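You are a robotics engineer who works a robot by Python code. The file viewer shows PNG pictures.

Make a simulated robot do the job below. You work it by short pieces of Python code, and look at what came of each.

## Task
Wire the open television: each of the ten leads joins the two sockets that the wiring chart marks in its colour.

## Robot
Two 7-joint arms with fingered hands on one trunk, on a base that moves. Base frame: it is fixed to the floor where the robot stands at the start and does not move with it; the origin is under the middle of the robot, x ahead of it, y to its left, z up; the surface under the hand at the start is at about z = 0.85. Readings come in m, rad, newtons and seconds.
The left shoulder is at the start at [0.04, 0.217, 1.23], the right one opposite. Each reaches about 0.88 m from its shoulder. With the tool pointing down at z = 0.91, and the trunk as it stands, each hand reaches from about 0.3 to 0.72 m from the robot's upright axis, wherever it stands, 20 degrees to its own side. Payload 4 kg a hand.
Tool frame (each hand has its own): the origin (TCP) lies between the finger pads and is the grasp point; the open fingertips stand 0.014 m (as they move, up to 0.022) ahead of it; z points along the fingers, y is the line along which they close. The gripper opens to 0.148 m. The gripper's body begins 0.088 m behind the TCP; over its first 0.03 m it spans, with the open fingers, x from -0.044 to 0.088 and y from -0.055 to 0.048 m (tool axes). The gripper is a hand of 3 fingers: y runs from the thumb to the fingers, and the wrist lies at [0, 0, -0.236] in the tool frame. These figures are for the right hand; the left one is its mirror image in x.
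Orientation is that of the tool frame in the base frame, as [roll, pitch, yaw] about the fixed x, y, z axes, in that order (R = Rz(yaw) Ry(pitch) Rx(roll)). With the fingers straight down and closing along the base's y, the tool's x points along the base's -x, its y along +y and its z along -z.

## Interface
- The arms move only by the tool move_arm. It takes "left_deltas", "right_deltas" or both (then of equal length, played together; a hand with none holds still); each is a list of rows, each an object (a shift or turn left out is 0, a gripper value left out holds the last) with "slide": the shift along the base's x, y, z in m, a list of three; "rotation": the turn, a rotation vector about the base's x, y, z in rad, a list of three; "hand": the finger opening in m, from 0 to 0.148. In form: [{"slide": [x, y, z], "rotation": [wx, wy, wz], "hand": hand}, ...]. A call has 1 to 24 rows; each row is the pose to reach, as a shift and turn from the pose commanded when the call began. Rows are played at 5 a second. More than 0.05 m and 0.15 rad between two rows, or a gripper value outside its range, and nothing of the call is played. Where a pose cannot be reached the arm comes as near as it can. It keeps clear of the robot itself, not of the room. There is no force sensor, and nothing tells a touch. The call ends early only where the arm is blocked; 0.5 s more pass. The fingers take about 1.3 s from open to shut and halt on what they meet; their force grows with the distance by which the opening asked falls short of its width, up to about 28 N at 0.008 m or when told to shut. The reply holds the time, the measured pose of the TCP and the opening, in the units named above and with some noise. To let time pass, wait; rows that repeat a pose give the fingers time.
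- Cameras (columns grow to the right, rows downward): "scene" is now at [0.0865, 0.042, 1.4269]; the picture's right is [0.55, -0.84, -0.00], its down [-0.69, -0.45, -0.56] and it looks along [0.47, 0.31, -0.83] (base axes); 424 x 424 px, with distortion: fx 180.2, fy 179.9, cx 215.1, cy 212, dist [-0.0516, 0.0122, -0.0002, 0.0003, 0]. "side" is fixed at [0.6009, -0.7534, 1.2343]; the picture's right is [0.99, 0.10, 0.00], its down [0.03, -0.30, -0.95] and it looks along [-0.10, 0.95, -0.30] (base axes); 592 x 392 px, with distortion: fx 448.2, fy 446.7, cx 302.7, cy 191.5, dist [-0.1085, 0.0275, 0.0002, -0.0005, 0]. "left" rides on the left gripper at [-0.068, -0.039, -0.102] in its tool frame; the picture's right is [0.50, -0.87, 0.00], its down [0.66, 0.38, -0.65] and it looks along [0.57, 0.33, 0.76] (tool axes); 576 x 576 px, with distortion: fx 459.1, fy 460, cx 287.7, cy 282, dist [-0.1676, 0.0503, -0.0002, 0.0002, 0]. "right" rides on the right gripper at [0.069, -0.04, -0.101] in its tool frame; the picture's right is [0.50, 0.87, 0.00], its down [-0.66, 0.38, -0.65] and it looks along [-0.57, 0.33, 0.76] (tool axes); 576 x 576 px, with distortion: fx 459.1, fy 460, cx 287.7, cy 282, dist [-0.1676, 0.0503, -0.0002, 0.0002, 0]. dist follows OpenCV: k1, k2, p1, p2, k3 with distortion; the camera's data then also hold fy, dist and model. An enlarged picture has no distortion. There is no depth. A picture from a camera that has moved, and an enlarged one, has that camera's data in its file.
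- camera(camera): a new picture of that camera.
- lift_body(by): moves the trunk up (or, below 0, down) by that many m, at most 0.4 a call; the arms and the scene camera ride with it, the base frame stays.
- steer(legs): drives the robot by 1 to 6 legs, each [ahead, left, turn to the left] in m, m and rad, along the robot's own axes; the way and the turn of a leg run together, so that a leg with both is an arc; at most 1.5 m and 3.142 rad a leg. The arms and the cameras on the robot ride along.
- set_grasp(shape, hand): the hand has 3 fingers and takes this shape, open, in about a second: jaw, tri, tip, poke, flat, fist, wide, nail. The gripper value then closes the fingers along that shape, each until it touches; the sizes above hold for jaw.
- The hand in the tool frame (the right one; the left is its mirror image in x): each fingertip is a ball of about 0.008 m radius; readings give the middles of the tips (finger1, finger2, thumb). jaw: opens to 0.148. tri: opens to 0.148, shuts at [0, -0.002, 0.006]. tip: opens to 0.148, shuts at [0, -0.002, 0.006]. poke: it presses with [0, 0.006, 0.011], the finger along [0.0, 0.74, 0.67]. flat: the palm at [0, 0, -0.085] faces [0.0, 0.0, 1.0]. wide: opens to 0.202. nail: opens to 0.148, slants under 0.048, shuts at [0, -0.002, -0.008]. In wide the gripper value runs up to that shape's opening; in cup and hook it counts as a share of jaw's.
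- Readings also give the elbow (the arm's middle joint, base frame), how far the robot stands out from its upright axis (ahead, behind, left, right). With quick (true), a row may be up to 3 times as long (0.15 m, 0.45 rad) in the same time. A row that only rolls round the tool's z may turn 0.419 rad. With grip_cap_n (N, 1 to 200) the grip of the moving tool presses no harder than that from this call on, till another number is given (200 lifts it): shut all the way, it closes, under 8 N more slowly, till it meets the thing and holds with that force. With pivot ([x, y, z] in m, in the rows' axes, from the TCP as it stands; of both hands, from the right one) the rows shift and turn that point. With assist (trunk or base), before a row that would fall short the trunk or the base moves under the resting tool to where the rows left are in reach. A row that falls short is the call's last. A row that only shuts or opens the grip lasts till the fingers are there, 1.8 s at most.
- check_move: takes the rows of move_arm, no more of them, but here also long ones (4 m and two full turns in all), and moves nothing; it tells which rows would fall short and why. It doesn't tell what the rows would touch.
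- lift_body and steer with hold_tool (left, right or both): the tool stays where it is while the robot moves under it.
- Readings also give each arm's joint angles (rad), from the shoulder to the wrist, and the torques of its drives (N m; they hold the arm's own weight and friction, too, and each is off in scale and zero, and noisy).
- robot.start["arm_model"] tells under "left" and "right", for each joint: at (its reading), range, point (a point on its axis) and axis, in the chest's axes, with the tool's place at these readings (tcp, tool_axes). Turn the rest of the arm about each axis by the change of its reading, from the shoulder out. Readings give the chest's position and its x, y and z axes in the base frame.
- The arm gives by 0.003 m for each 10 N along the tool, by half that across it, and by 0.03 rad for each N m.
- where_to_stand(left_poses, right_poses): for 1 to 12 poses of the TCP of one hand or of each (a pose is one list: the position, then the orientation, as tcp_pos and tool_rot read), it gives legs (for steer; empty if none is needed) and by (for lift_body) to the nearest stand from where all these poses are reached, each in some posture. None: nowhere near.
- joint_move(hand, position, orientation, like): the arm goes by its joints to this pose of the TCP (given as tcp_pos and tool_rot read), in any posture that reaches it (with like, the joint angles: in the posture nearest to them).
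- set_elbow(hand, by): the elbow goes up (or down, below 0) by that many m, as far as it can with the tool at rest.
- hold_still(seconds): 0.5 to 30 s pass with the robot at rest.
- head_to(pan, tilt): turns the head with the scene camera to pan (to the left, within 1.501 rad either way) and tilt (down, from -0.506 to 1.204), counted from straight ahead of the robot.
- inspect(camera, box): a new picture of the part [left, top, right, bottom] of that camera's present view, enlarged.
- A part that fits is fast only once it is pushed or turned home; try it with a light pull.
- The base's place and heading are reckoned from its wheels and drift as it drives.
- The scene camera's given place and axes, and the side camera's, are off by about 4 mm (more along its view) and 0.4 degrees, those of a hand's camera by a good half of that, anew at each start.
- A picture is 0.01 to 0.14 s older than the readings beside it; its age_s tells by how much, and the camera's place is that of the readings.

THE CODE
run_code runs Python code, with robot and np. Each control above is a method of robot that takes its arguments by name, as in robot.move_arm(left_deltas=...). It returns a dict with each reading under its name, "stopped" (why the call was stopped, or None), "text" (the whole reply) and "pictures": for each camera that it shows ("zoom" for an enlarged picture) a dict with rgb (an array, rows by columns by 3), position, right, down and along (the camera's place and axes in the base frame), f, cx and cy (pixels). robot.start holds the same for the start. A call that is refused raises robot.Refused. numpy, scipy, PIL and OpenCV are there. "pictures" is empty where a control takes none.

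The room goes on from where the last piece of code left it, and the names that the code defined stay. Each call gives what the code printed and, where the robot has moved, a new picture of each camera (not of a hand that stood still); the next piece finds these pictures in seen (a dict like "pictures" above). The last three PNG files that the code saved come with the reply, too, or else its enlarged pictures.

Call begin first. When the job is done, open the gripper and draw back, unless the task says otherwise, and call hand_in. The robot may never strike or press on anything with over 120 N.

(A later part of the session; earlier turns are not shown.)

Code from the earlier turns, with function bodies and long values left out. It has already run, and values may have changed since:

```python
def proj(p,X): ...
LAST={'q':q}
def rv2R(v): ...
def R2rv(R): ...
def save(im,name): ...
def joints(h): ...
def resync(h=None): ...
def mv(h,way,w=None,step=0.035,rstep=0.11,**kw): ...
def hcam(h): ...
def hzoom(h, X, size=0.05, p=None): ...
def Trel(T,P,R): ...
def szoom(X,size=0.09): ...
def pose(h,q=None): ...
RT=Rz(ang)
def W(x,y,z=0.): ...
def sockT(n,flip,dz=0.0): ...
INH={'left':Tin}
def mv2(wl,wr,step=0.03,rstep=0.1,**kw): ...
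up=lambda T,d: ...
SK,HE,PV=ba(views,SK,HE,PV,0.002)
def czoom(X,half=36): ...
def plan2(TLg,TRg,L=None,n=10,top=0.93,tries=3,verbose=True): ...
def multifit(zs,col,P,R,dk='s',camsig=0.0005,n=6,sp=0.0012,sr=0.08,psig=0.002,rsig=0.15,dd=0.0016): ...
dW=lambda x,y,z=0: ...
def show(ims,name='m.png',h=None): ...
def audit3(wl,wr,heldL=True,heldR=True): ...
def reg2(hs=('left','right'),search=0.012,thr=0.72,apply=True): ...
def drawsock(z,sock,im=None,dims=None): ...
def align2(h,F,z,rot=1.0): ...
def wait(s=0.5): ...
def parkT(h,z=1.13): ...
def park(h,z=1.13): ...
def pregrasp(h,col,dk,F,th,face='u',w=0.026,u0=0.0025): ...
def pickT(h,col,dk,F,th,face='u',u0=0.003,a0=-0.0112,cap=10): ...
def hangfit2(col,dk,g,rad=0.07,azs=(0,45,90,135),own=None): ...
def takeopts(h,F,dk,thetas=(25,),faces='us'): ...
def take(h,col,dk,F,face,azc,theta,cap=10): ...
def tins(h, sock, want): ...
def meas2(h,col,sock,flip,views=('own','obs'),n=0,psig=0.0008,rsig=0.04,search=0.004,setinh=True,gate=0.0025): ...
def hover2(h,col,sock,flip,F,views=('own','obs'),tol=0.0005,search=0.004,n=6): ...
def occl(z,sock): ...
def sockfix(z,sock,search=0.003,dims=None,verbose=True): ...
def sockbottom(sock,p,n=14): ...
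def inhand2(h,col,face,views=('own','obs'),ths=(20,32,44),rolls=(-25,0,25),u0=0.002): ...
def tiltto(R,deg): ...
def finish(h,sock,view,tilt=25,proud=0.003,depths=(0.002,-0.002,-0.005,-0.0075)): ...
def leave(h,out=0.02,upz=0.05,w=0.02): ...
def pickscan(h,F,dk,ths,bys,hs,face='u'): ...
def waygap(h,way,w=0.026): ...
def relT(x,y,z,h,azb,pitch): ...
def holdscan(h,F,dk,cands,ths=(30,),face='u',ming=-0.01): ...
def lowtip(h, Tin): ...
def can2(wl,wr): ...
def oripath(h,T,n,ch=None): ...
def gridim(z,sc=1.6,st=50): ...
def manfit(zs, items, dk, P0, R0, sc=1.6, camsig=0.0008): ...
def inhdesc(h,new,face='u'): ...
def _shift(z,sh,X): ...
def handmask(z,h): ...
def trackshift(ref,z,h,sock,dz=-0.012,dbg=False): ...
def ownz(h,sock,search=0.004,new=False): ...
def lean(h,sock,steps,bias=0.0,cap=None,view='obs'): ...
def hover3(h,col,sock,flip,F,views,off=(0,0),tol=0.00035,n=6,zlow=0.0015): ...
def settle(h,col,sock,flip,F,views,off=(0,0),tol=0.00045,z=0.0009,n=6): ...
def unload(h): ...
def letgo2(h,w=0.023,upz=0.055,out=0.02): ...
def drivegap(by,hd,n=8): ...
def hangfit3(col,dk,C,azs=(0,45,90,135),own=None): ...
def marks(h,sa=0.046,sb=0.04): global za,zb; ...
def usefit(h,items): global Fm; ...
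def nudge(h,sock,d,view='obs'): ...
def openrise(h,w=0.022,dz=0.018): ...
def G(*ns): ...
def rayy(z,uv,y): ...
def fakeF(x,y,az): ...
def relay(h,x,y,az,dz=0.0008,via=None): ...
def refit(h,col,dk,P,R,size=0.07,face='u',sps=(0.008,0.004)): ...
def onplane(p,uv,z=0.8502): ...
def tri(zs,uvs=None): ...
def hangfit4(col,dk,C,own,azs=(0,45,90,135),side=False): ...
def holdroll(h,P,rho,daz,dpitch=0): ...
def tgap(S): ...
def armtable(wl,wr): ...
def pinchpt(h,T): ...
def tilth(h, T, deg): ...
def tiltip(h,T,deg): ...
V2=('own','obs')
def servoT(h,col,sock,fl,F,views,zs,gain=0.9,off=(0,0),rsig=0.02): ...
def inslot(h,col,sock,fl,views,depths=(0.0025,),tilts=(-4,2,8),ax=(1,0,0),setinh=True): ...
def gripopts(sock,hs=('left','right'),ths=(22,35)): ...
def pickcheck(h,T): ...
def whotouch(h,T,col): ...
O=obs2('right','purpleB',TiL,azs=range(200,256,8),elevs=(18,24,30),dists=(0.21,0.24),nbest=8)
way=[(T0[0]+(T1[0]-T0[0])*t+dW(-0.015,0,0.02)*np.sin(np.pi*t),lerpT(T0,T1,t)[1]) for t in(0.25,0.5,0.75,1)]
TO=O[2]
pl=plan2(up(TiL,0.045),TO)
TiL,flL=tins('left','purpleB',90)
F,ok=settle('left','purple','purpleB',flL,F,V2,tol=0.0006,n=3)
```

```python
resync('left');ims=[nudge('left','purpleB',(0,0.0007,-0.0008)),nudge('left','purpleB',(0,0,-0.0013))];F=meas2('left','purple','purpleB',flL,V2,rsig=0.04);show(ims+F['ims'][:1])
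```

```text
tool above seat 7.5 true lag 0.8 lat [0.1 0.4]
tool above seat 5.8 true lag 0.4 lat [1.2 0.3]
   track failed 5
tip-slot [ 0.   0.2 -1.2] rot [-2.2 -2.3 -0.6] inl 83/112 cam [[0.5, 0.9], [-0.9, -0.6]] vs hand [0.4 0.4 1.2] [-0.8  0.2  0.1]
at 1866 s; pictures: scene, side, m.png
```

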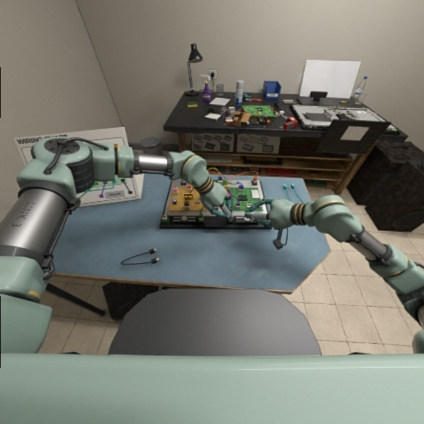

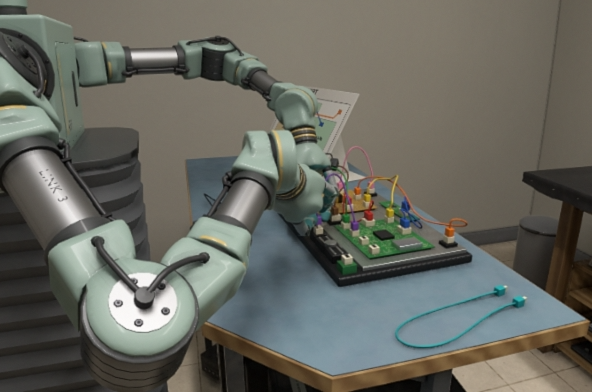

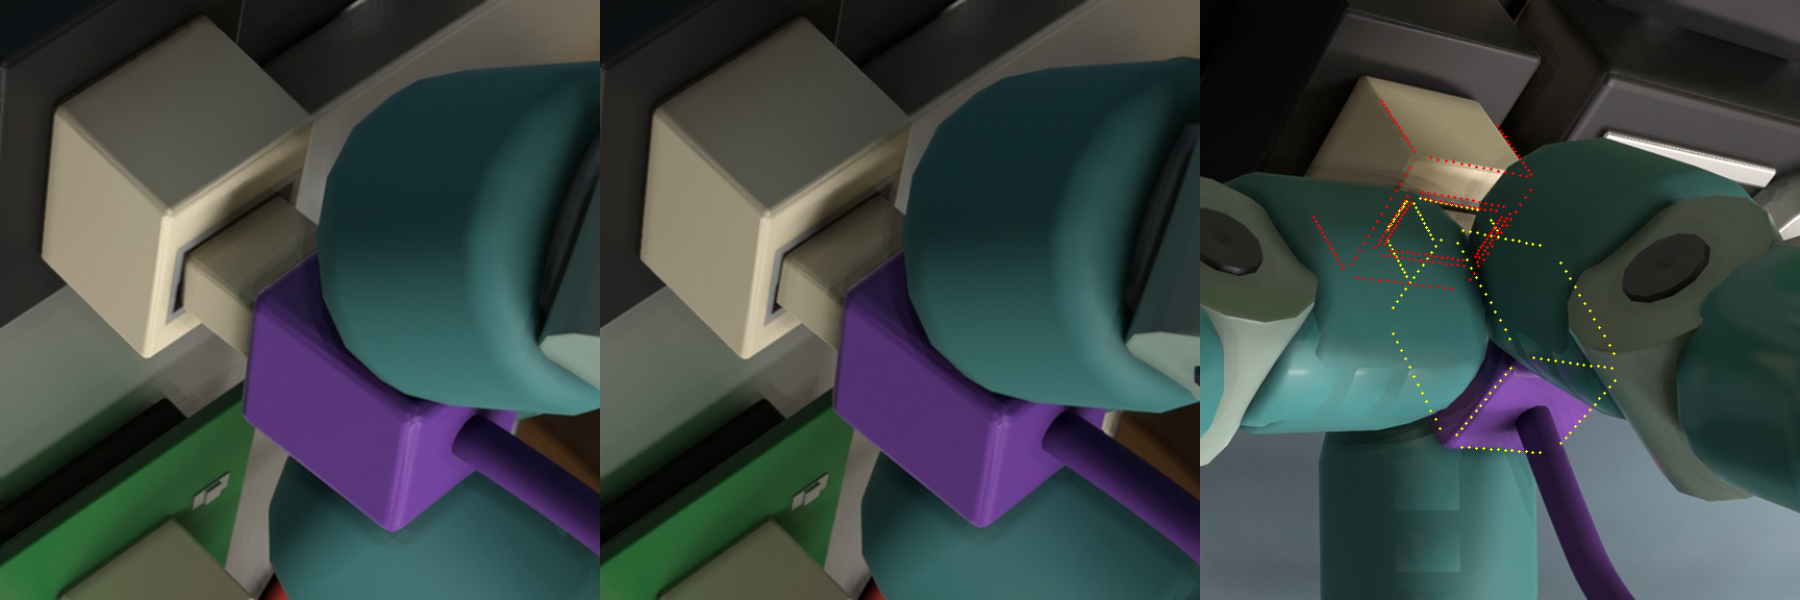

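```python
ims=lean('left','purpleB',(0.0015,0.0015,0.0015,0.0013,0.0013));show(ims)
```

```text
tool above seat 7.5 true lag 2.5 lat [-0.5  0. ] [-4.   2.1  1.8]
tool above seat 6.8 true lag 3.3 lat [ 0.4 -0.6] [-4.   2.1  1.8]
tool above seat 6.3 true lag 4.3 lat [ 0.4 -0.2] [-4.   2.1  1.8]
tool above seat 4.8 true lag 4.1 lat [-0.4  0.8] [-4.   2.1  1.8]
tool above seat 4.7 true lag 5.3 lat [ 0.3 -0.4] [-4.   2.1  1.8]
at 1871 s; pictures: scene, side, m.png
```

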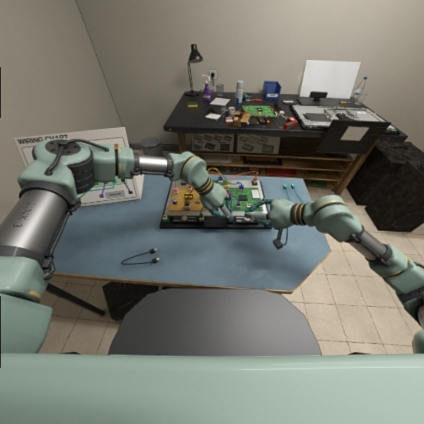

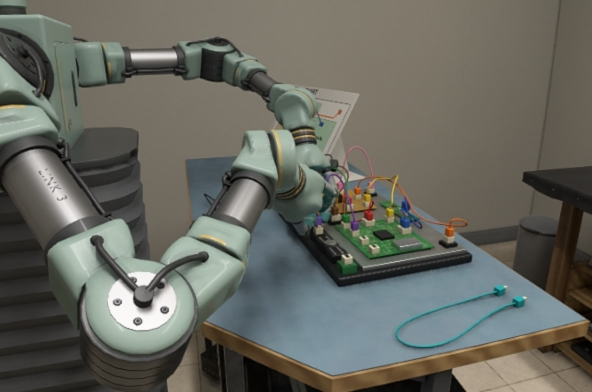

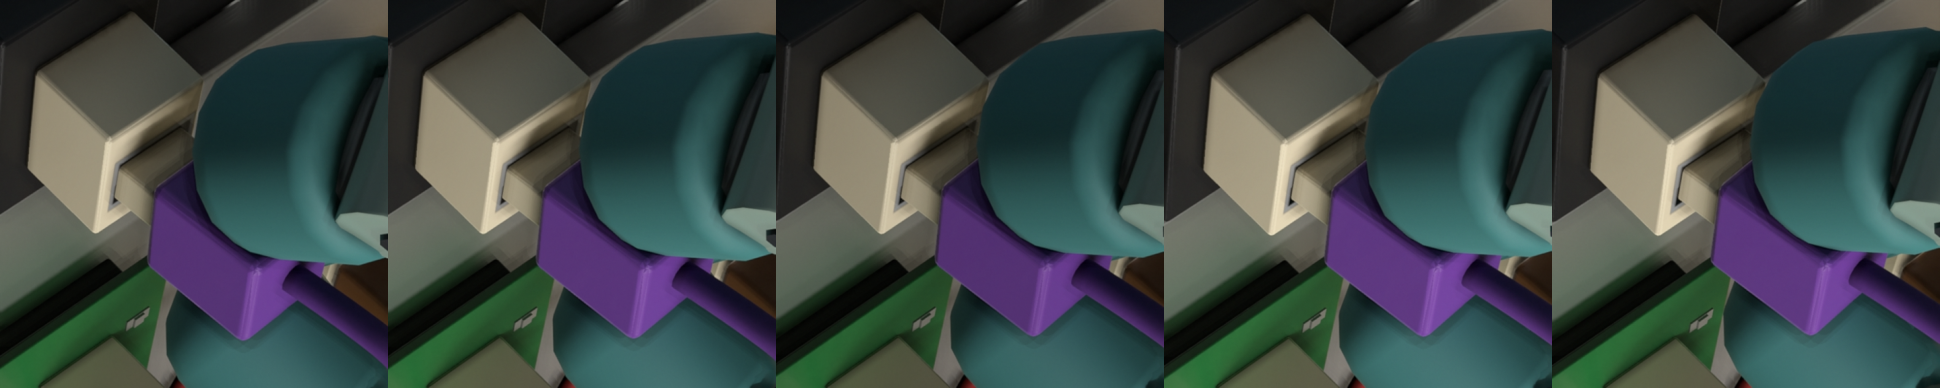

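```python
F=inslot('left','purple','purpleB',flL,V2,depths=(0.0015,0.0025),tilts=(-5,0));show(F['ims']+F['raw'][1:])
```

```text
[77, 77, 86, 82] tip-slot [ 0.9  1.  -1.7] rot [-0.5 -7.9 -0.6] [[-2.6, -2.8], [0.3, -0.2]]
tips [[-6.6, 12.8, 0.8], [-10.3, 2.2, -11.6], [-6.2, 2.2, 10.9]] theta 30
at 1871 s; pictures: m.png
```

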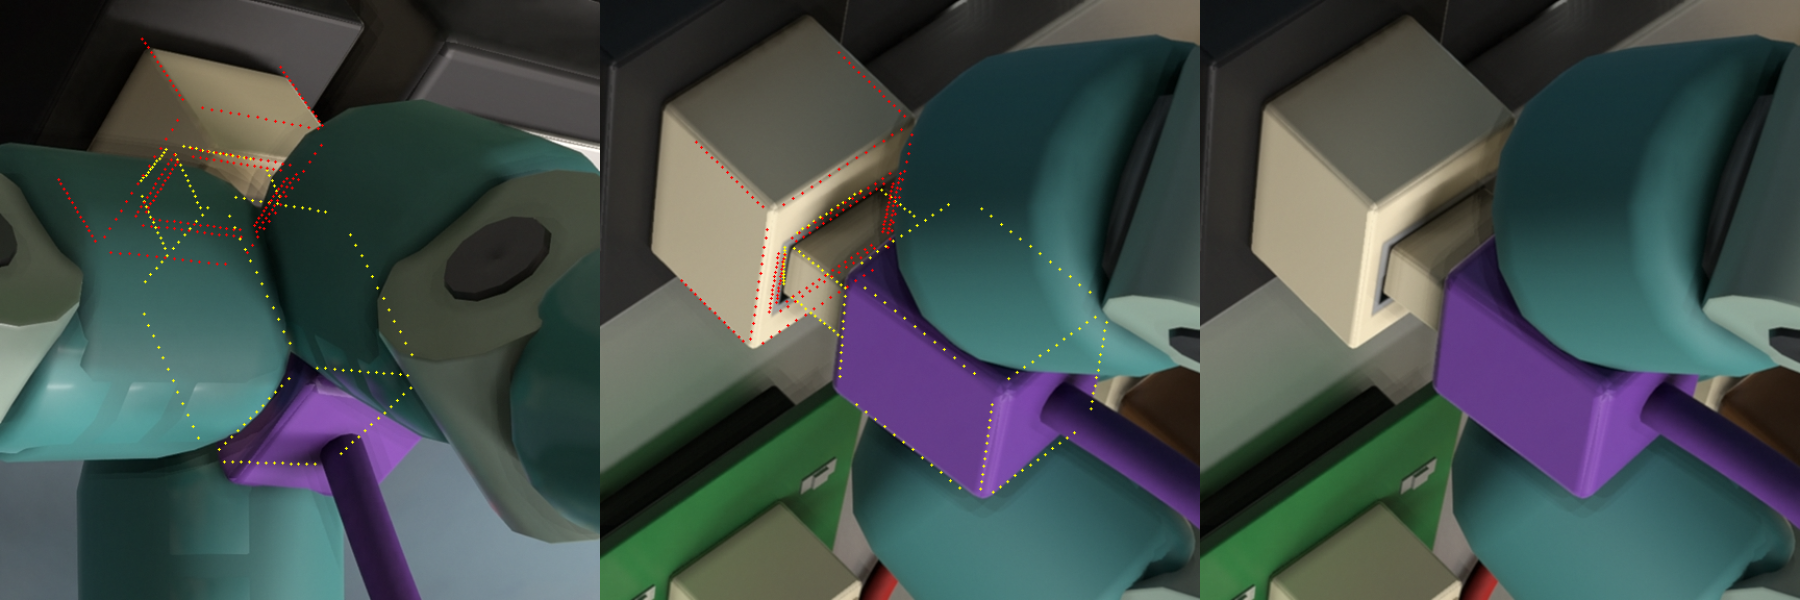

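```python
ims=[nudge('left','purpleB',(0.0008,-0.0005,0.0025)),nudge('left','purpleB',(0.001,-0.0003,0))]
F=inslot('left','purple','purpleB',flL,('obs','side'),depths=(0.002,),tilts=(-5,0),ax=(0,1,0),setinh=False);show(ims+F['ims'])
```

```text
tool above seat 6.5 true lag 3.2 lat [-0.4 -0.1]
tool above seat 7.1 true lag 3.8 lat [-1.1  1. ]
[99, 99] tip-slot [ 0.9  1.1 -1.9] rot [ 1.3 -4.9  0.3] [[0.3, -0.2], [-0.3, 0.3]]
tips [[-7.3, 13.8, 0.8], [-10.7, 3.4, -11.9], [-7.7, 3.1, 10.8]] theta 31
at 1873 s; pictures: scene, side, m.png
```

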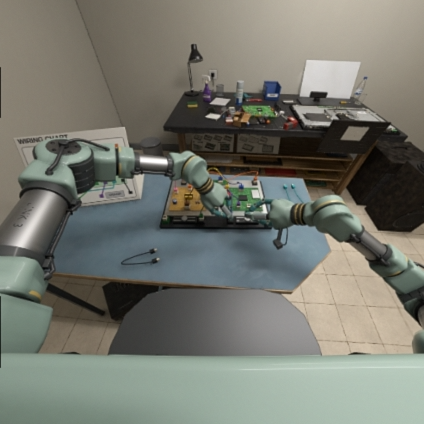

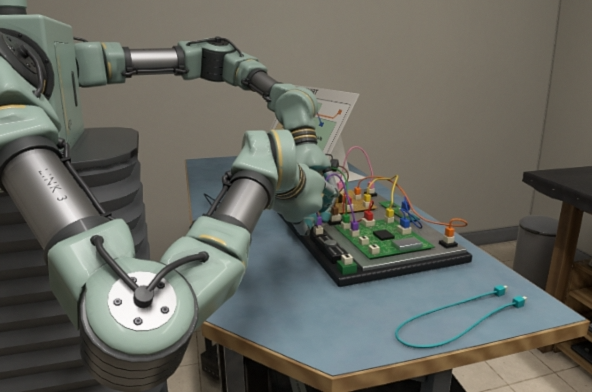

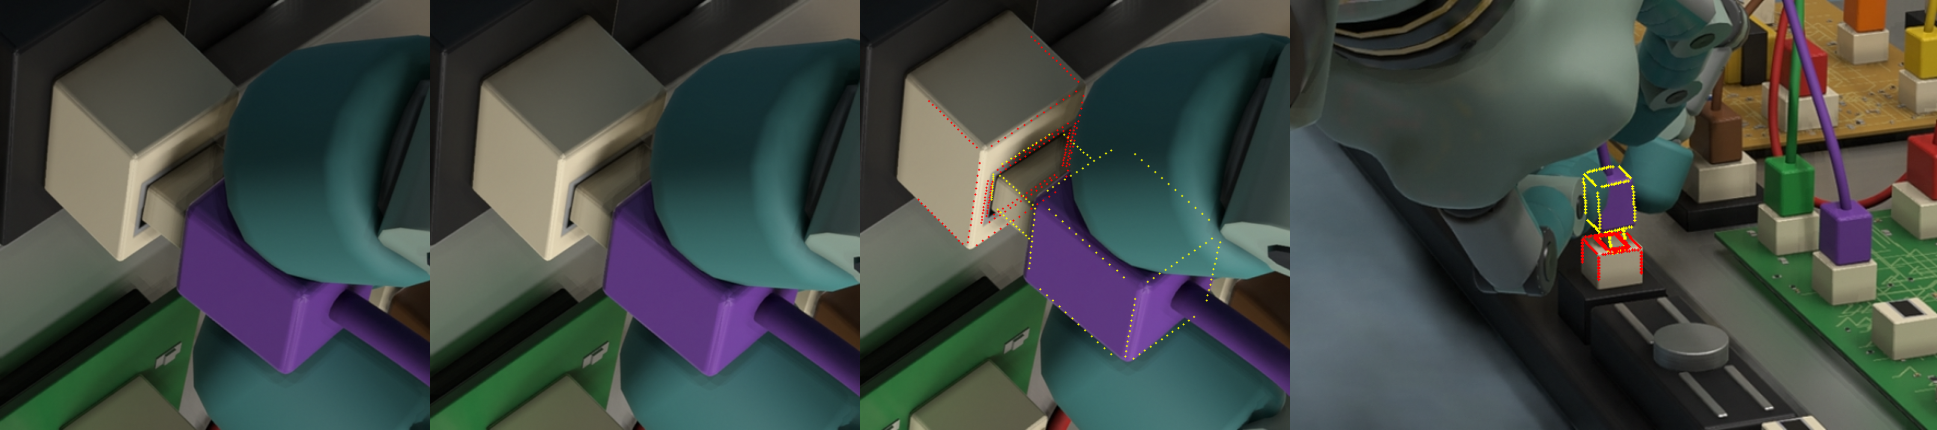

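```python
unload('left');V3=('obs','side')
F=inslot('left','purple','purpleB',flL,V3,depths=(0.002,),tilts=(-5,0),ax=(0,1,0));resync('left')
def fixin(h,sock,fl,F,z,gain=0.8,rot=1.0):
    Ps,Rs=sockT(sock,fl);tip=F['P']+0.008*F['R'][:,0];G_=dict(tip=tip,e=(tip-SK[sock])*[gain,gain,1],rv=R2rv(F['R']@Rs.T),tool=pose(h));align2(h,G_,z,rot=rot)
fixin('left','purpleB',flL,F,-0.0012)
F=inslot('left','purple','purpleB',flL,V3,depths=(0.0012,),tilts=(-3,0),ax=(0,1,0));show(F['ims']+F['raw'][:1])
```

```text
[87, 91] tip-slot [ 0.7  1.9 -2.5] rot [ 4.7 -5.5  3.8] [[0.3, -0.3], [-0.3, 0.0]]
tips [[-7.5, 12.3, 2.1], [-12.6, 4.0, -11.0], [-9.4, 2.1, 11.5]] theta 35
[103, 103] tip-slot [ 0.4  0.7 -1.4] rot [0.1 0.3 0.1] [[0.3, -0.2], [-0.3, 0.3]]
tips [[-6.4, 13.9, 2.8], [-10.2, 5.6, -11.1], [-8.3, 3.3, 11.3]] theta 35
at 1876 s; pictures: scene, left, side, m.png
```

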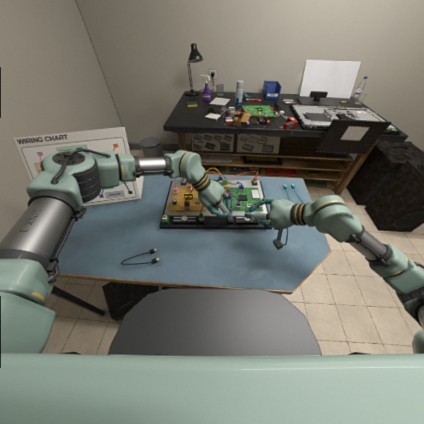

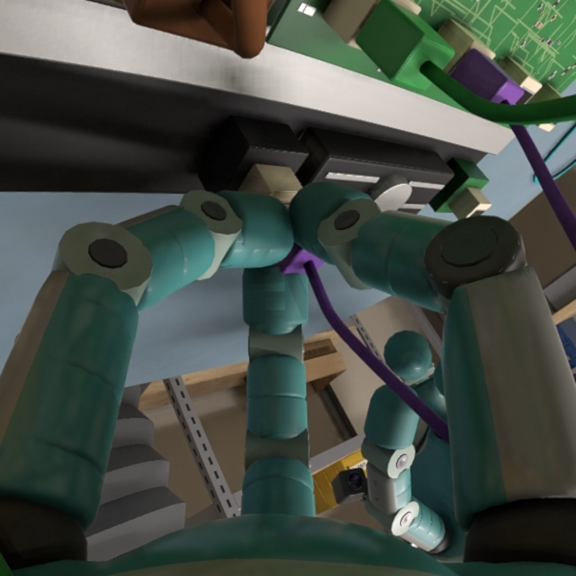

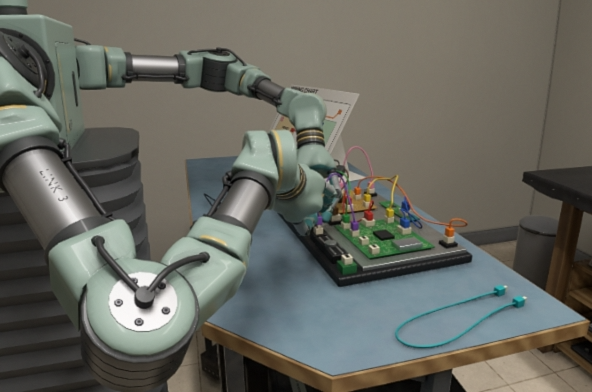

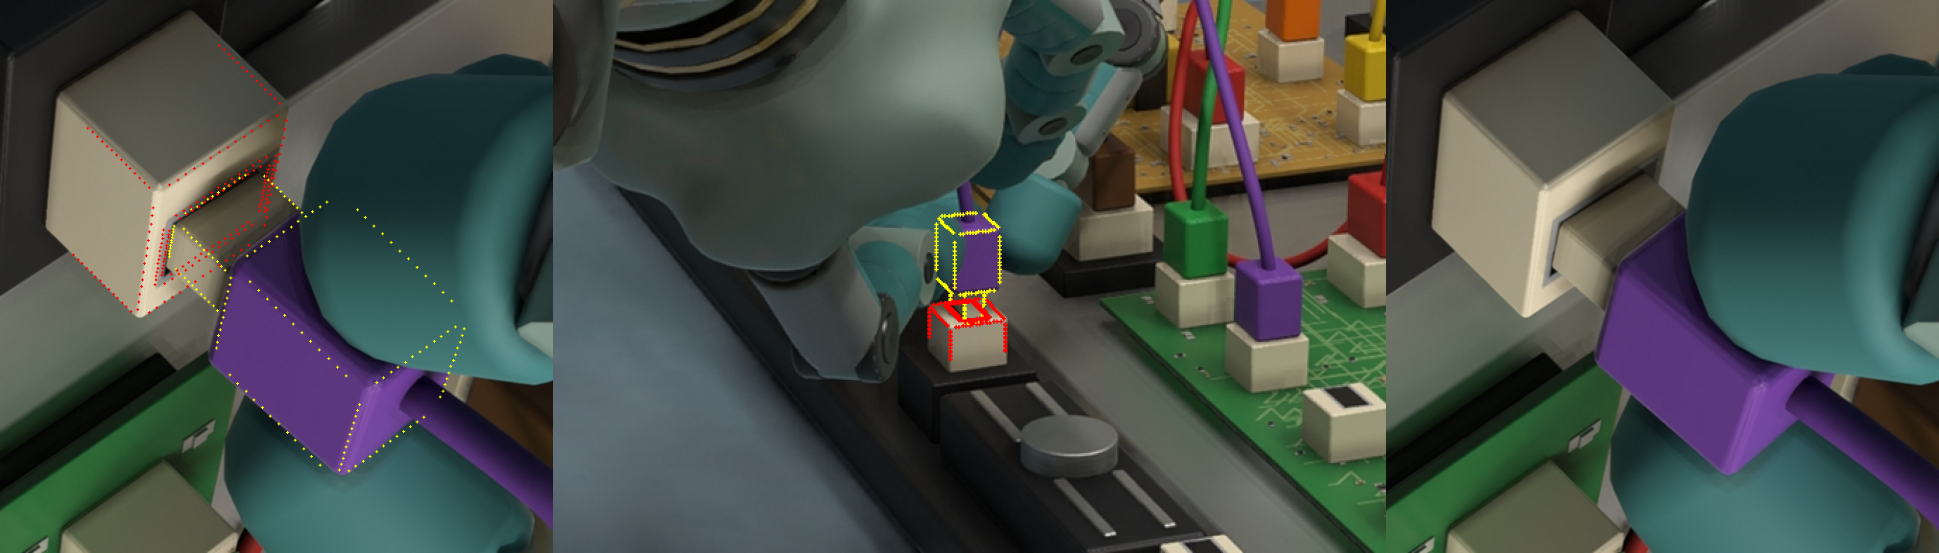

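```python
resync('left');ims=[nudge('left','purpleB',(-0.0002,-0.0004,-0.0015))]+lean('left','purpleB',(0.0015,0.0015,0.0013));
F=inslot('left','purple','purpleB',flL,V3,depths=(0.002,0.0035),tilts=(0,),setinh=False);show(ims+F['ims'][1:])
```

```text
tool above seat 6.4 true lag 1.3 lat [-0.   0.4]
tool above seat 6.3 true lag 2.7 lat [-0.6  0. ] [-4.2  1.7  2. ]
tool above seat 5.9 true lag 3.8 lat [-0.5  0.1] [-4.2  1.7  2. ]
tool above seat 5.8 true lag 5.0 lat [-0.5  0.2] [-4.2  1.7  2. ]
[116, 118] tip-slot [ 0.3  0.1 -1.9] rot [-5.3  1.1 -1.3] [[0.4, -0.2], [-0.3, 0.3]]
tips [[-7.4, 13.0, 1.7], [-10.2, 4.1, -12.0], [-8.5, 2.4, 10.4]] theta 29
at 1879 s; pictures: scene, side, m.png
```

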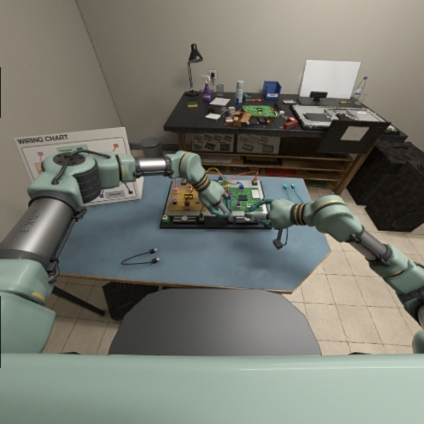

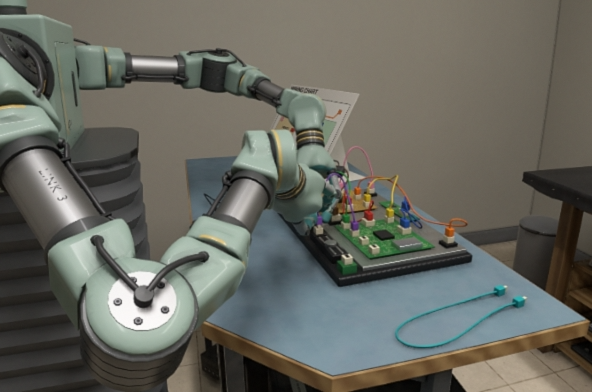

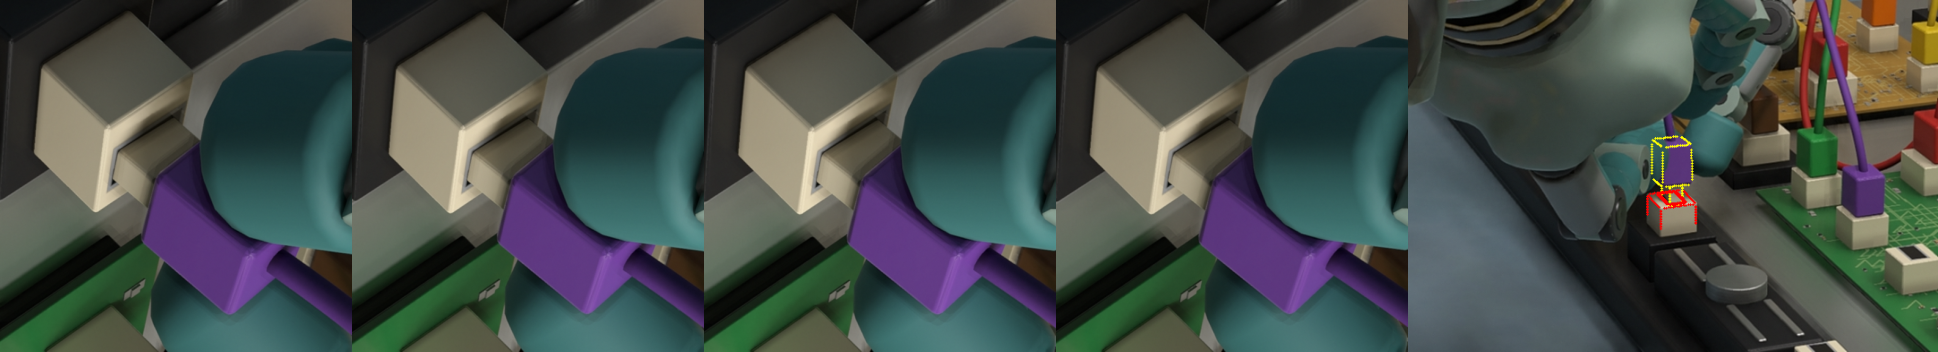

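```python
ims=[nudge('left','purpleB',(0,-0.001,0)),nudge('left','purpleB',(0,-0.0008,-0.0005))]
F=inslot('left','purple','purpleB',flL,V3,depths=(0.002,0.0035),tilts=(0,),setinh=False);show(ims+F['ims'][1:])
```

```text
tool above seat 5.3 true lag 4.5 lat [0.2 1.6]
tool above seat 5.3 true lag 5.0 lat [0.3 2.4]
[116, 113] tip-slot [ 0.3  0.  -1.9] rot [-5.5  1.1 -1.2] [[0.3, -0.2], [-0.3, 0.3]]
tips [[-7.1, 13.5, 2.4], [-9.8, 4.6, -11.3], [-8.1, 2.9, 11.2]] theta 29
at 1881 s; pictures: scene, side, m.png
```

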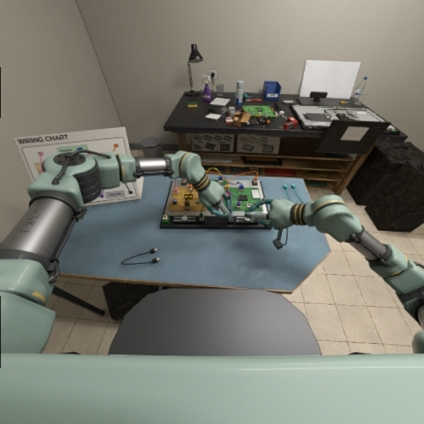

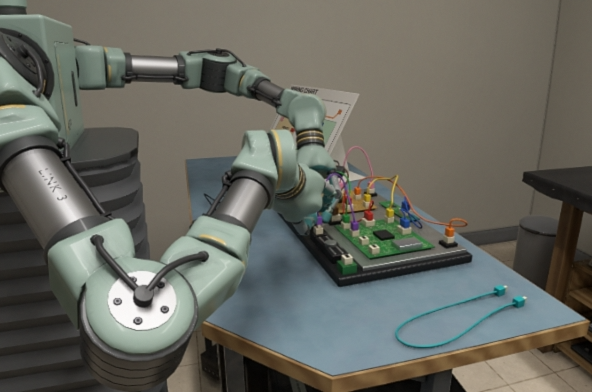

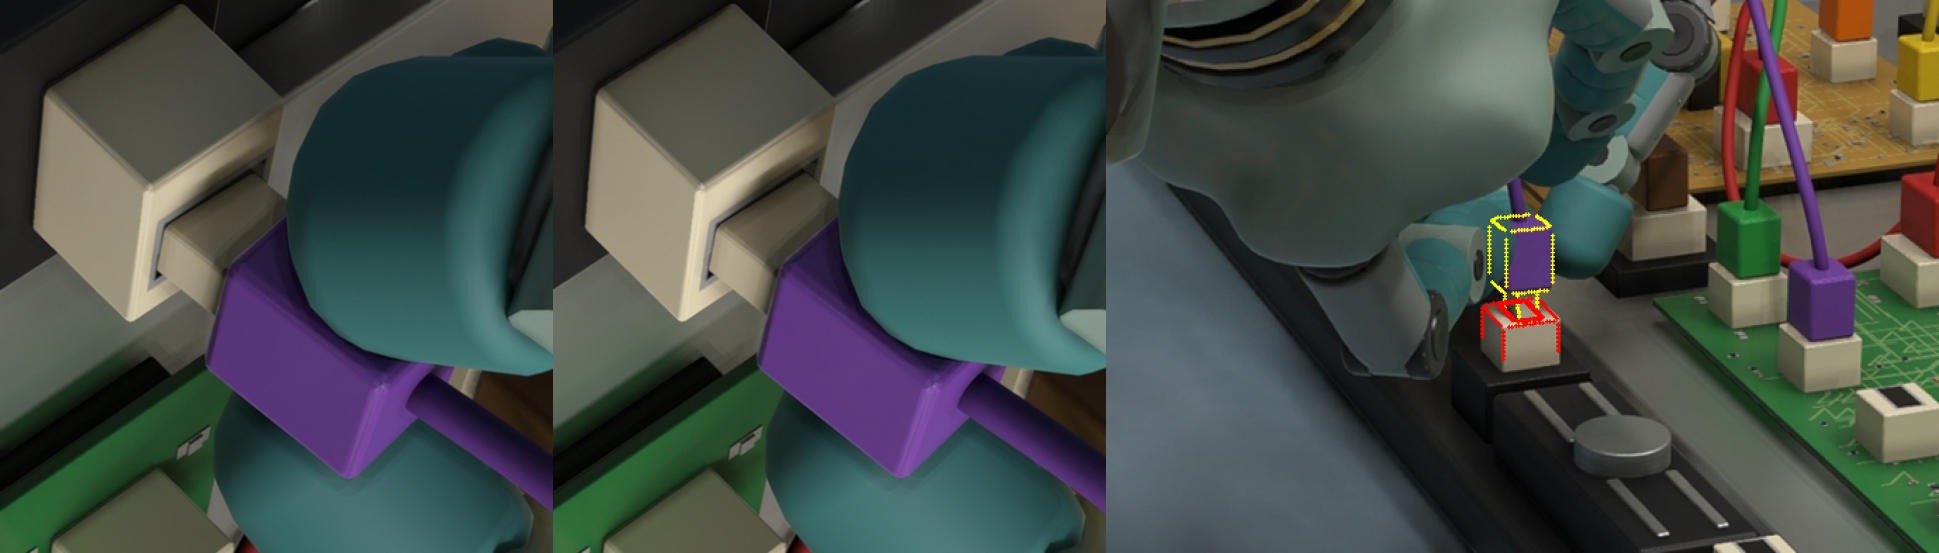

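```python
show([czoom(W(0.55,-0.11,0.95),36)['rgb'],szoom(W(0.57,-0.1,0.97),0.12)['rgb']],name='a.png');p=hcam('right');save(p['rgb'],'b.png');save(hcam('left')['rgb'],'c.png')
print(joints('left').round(2),LAST['q'].get('left_torques'),[k for k in LAST['q'].keys()])
```

```text
[ 1.53  0.3  -1.86  1.34 -1.28  1.   -0.06] None ['stopped', 'text', 'clock', 'left_tcp_pos', 'left_tool_rot', 'left_width', 'left_shape', 'left_fingertips', 'left_joint angles', 'left_joint torques', 'left_elbow', 'right_tcp_pos', 'right_tool_rot', 'right_width', 'right_shape', 'right_fingertips', 'right_joint angles', 'right_joint torques', 'right_elbow', 'trunk travel left (down, up)', 'robot x, y, heading', 'stands out', 'chest position', 'chest axes', 'head pan, tilt', 'pictures']
at 1881 s; pictures: a.png, b.png, c.png
```

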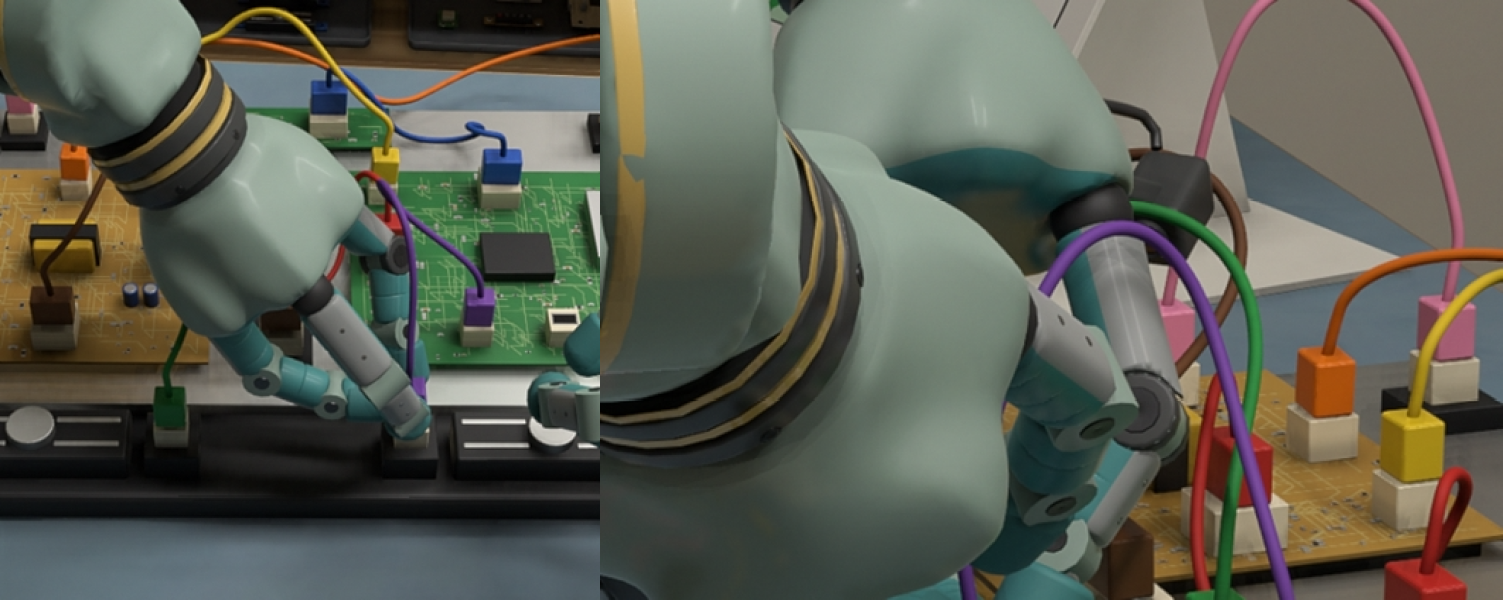

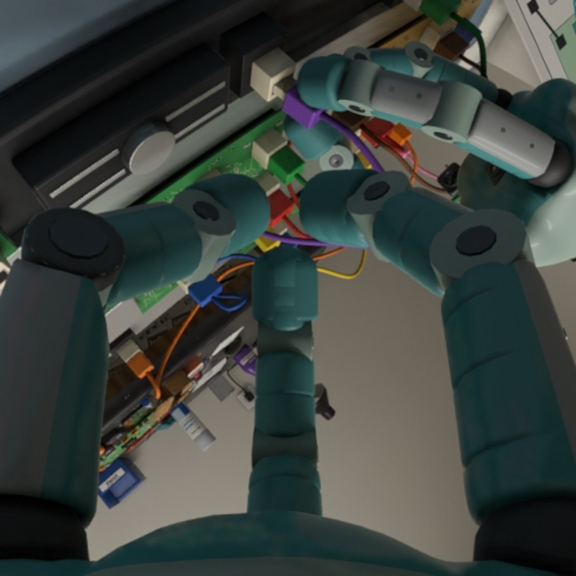

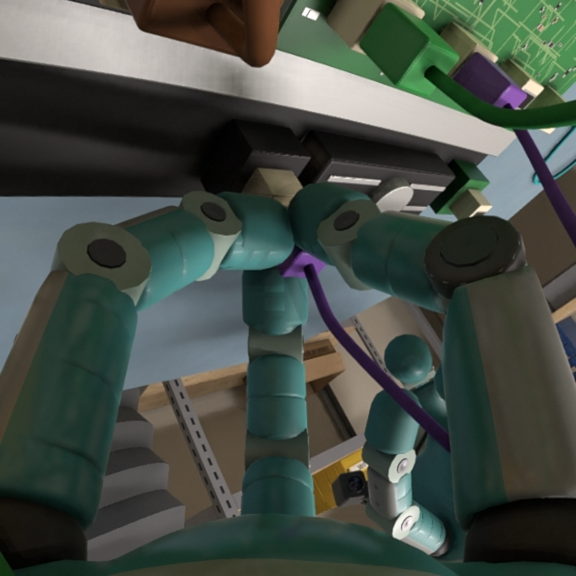

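```python
unload('left');resync('left');im=nudge('left','purpleB',(0,0.0005,0.0012))
F=inslot('left','purple','purpleB',flL,('own','obs','side'),depths=(-0.001,0.0005),tilts=(-4,0));show([im]+F['ims'])
```

```text
tool above seat 7.3 true lag 0.1 lat [-0.3 -0.1]
[101, 134, 130, 131] tip-slot [-1.6 -1.9 -0.5] rot [-4.2 -0.3 -0.9] [[-2.0, -1.8], [0.3, -0.2], [-0.3, 0.3]]
tips [[-7.4, 15.7, 4.1], [-10.7, 6.9, -9.7], [-8.4, 5.1, 12.8]] theta 31
at 1883 s; pictures: scene, side, m.png
```

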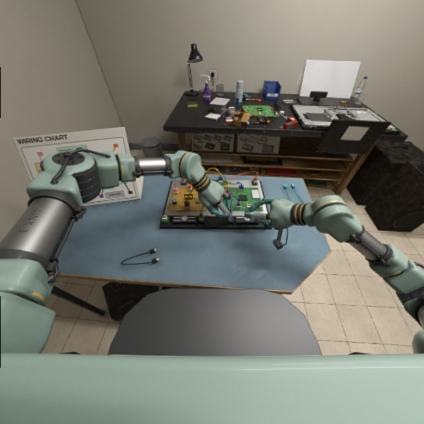

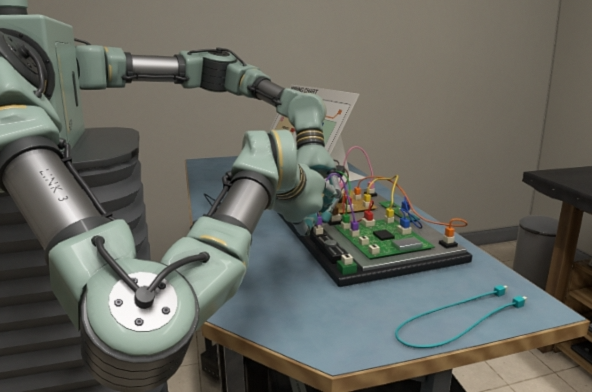

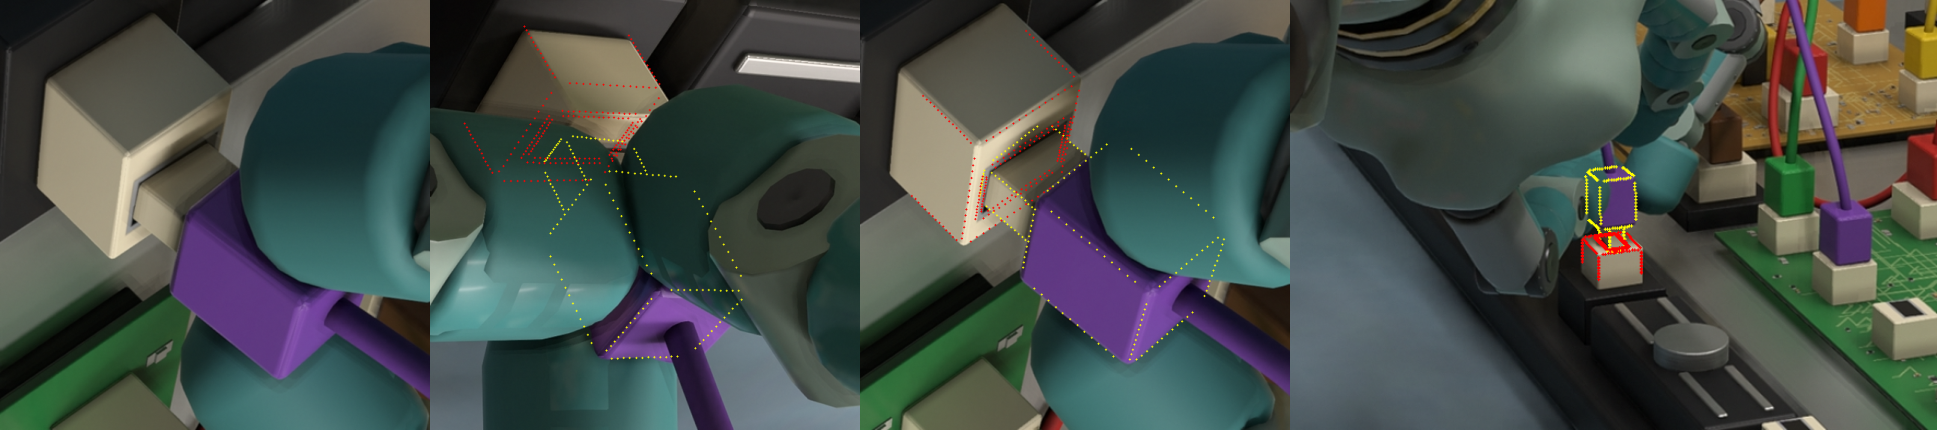

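```python
im=nudge('left','purpleB',(0,0,0.003))
za=hzoom('left',SK['purpleB']+[0,0,0.005],0.04);zb=hzoom('right',SK['purpleB']+[0,0,0.005],0.04)
save(gridim(za),'a.png');save(gridim(zb),'b.png')
for z in(za,zb):
    print([(np.array(proj(z,SK['purpleB']+dW(dx,dy,0)))*1.6).round().tolist() for dx,dy in[(-.00675,-.008),(-.00675,.008),(.00675,-.008),(.00675,.008)]])
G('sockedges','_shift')
```

```text
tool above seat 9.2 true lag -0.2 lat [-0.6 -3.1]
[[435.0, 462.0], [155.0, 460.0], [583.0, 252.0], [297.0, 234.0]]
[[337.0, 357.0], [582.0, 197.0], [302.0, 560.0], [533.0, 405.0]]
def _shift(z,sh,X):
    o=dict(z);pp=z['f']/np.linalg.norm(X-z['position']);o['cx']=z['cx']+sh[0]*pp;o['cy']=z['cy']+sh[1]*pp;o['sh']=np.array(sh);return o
at 1884 s; pictures: scene, left, side, a.png, b.png
```

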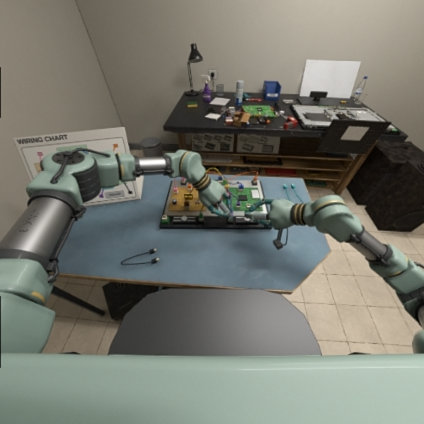

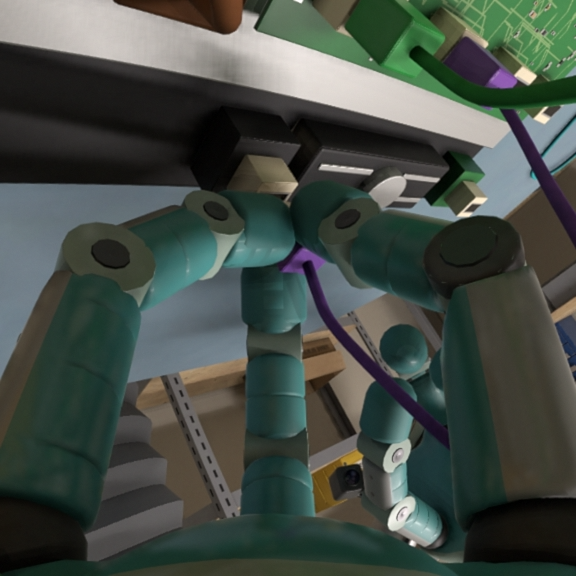

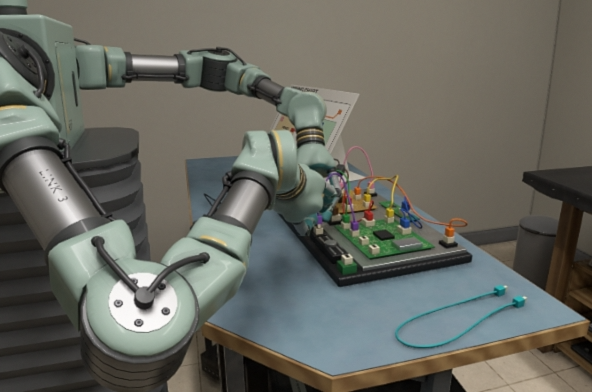

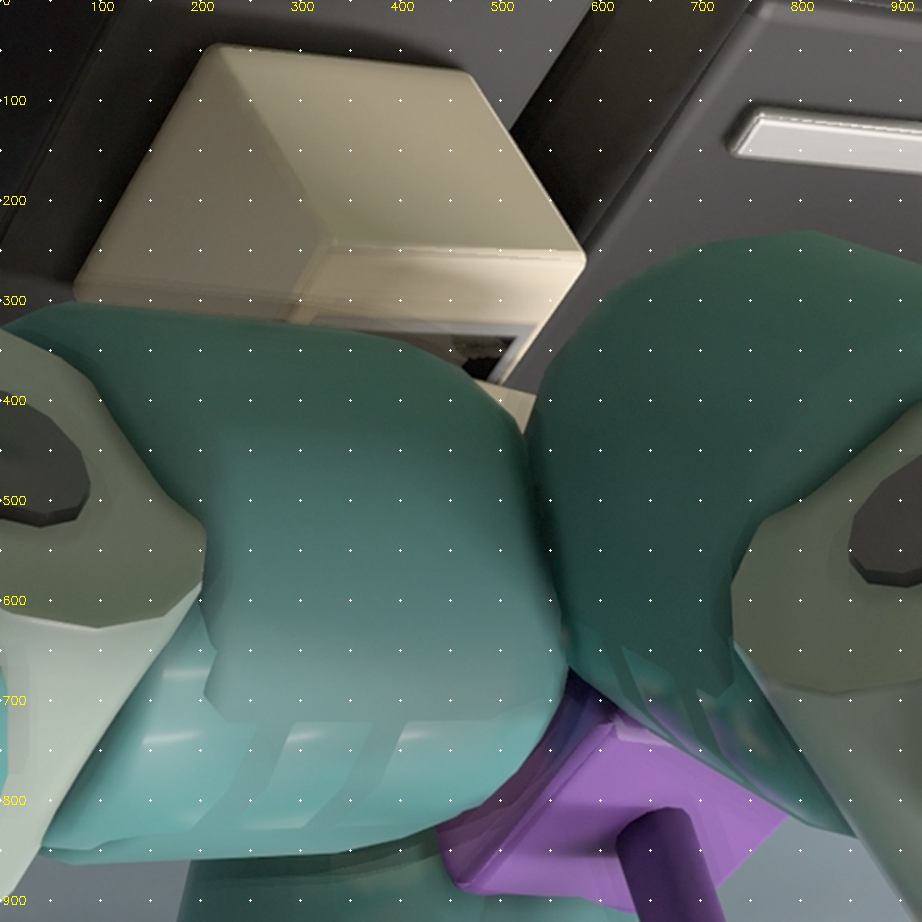

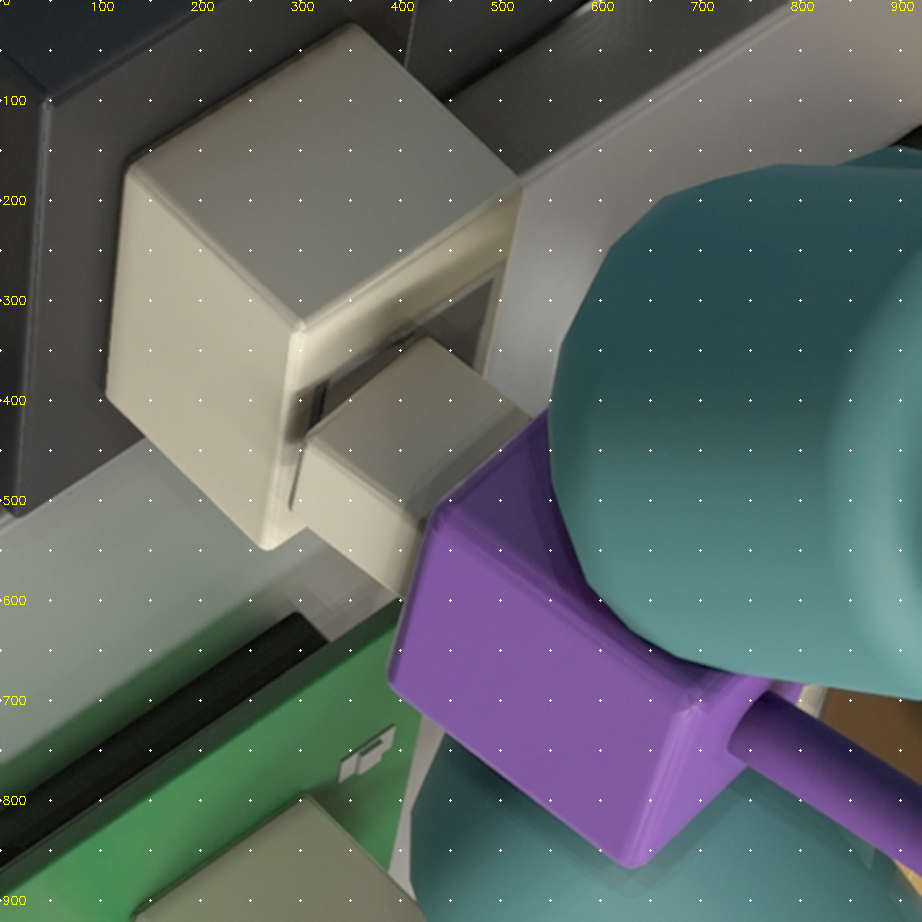

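```python
def manshift(z,sock,marks_,sc=1.6):
    X=SK[sock];pp=z['f']/np.linalg.norm(X-z['position']);d=[(np.array(uv)/sc-np.array(proj(z,X+dW(*o))))/pp for o,uv in marks_]
    print('shift',(np.array(d)*1000).round(1).tolist());return _shift(z,np.mean(d,0),X)
s_=0.0073
A_=manshift(za,'purpleB',[((s_,-s_,0),(587,260)),((s_,s_,0),(335,242))]);B_=manshift(zb,'purpleB',[((-s_,-s_,0),(298,325)),((-s_,s_,0),(523,180)),((s_,-s_,0),(267,549))])
C_=sockfix(szoom(SK['purpleB']+[0,0,0.008],0.04),'purpleB',0.003,verbose=False)
Ps,Rs=sockT('purpleB',flL);R=rv2R(dW(1,0,0)*np.radians(-4))@Rs;P=SK['purpleB']+dW(0,-0.002,0.0015)-0.008*R[:,0]
F=multifit([A_,B_,C_],'purple',P,R,'s',n=3,sp=0.001,sr=0.04,psig=0.002,rsig=0.1,camsig=0.0003)
tip=F['P']+0.008*F['R'][:,0];print(F['inl'],F['n'],(RT.T@(tip-SK['purpleB'])*1000).round(1),np.degrees(RT.T@R2rv(F['R']@Rs.T)).round(1))
show([drawsock(z,'purpleB',im) for z,im in zip([A_,B_,C_],F['ims'])])
```

```text
shift [[0.4, 0.8], [0.8, 0.8]]
shift [[-2.7, -0.9], [-2.7, -0.8], [-2.3, -0.6]]
137 189 [-0.9 -4.3  1.6] [-9.2  1.6 -5.9]
at 1884 s; pictures: m.png
```

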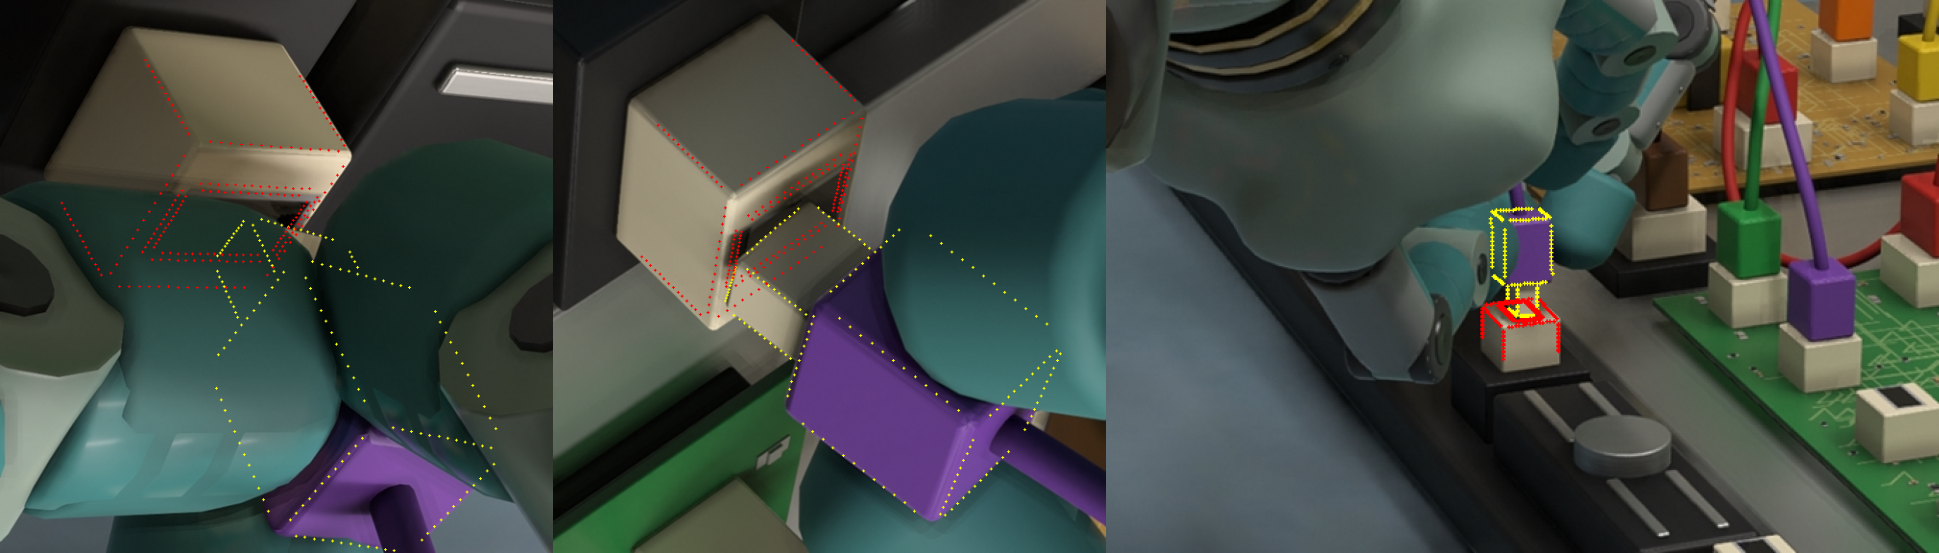

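```python
INH['left']=Trel(pose('left'),F['P'],F['R']);resync('left');fixin('left','purpleB',flL,F,0.004,gain=1.0,rot=0.9)
V3=('own','obs','side')
F=meas2('left','purple','purpleB',flL,V3,new=True,gate=0.004,psig=0.0015,rsig=0.05);show(F['ims'])
```

```text
tip-slot [0.8 0.7 3.3] rot [ 0.8 -1.1  0. ] inl 137/195 cam [[1.1, 1.1], [-2.3, 0.1], [-0.3, 0.3]] vs hand [0.3 1.8 0.5] [ 2.  -1.1  0.6]
at 1886 s; pictures: scene, left, side, m.png
```

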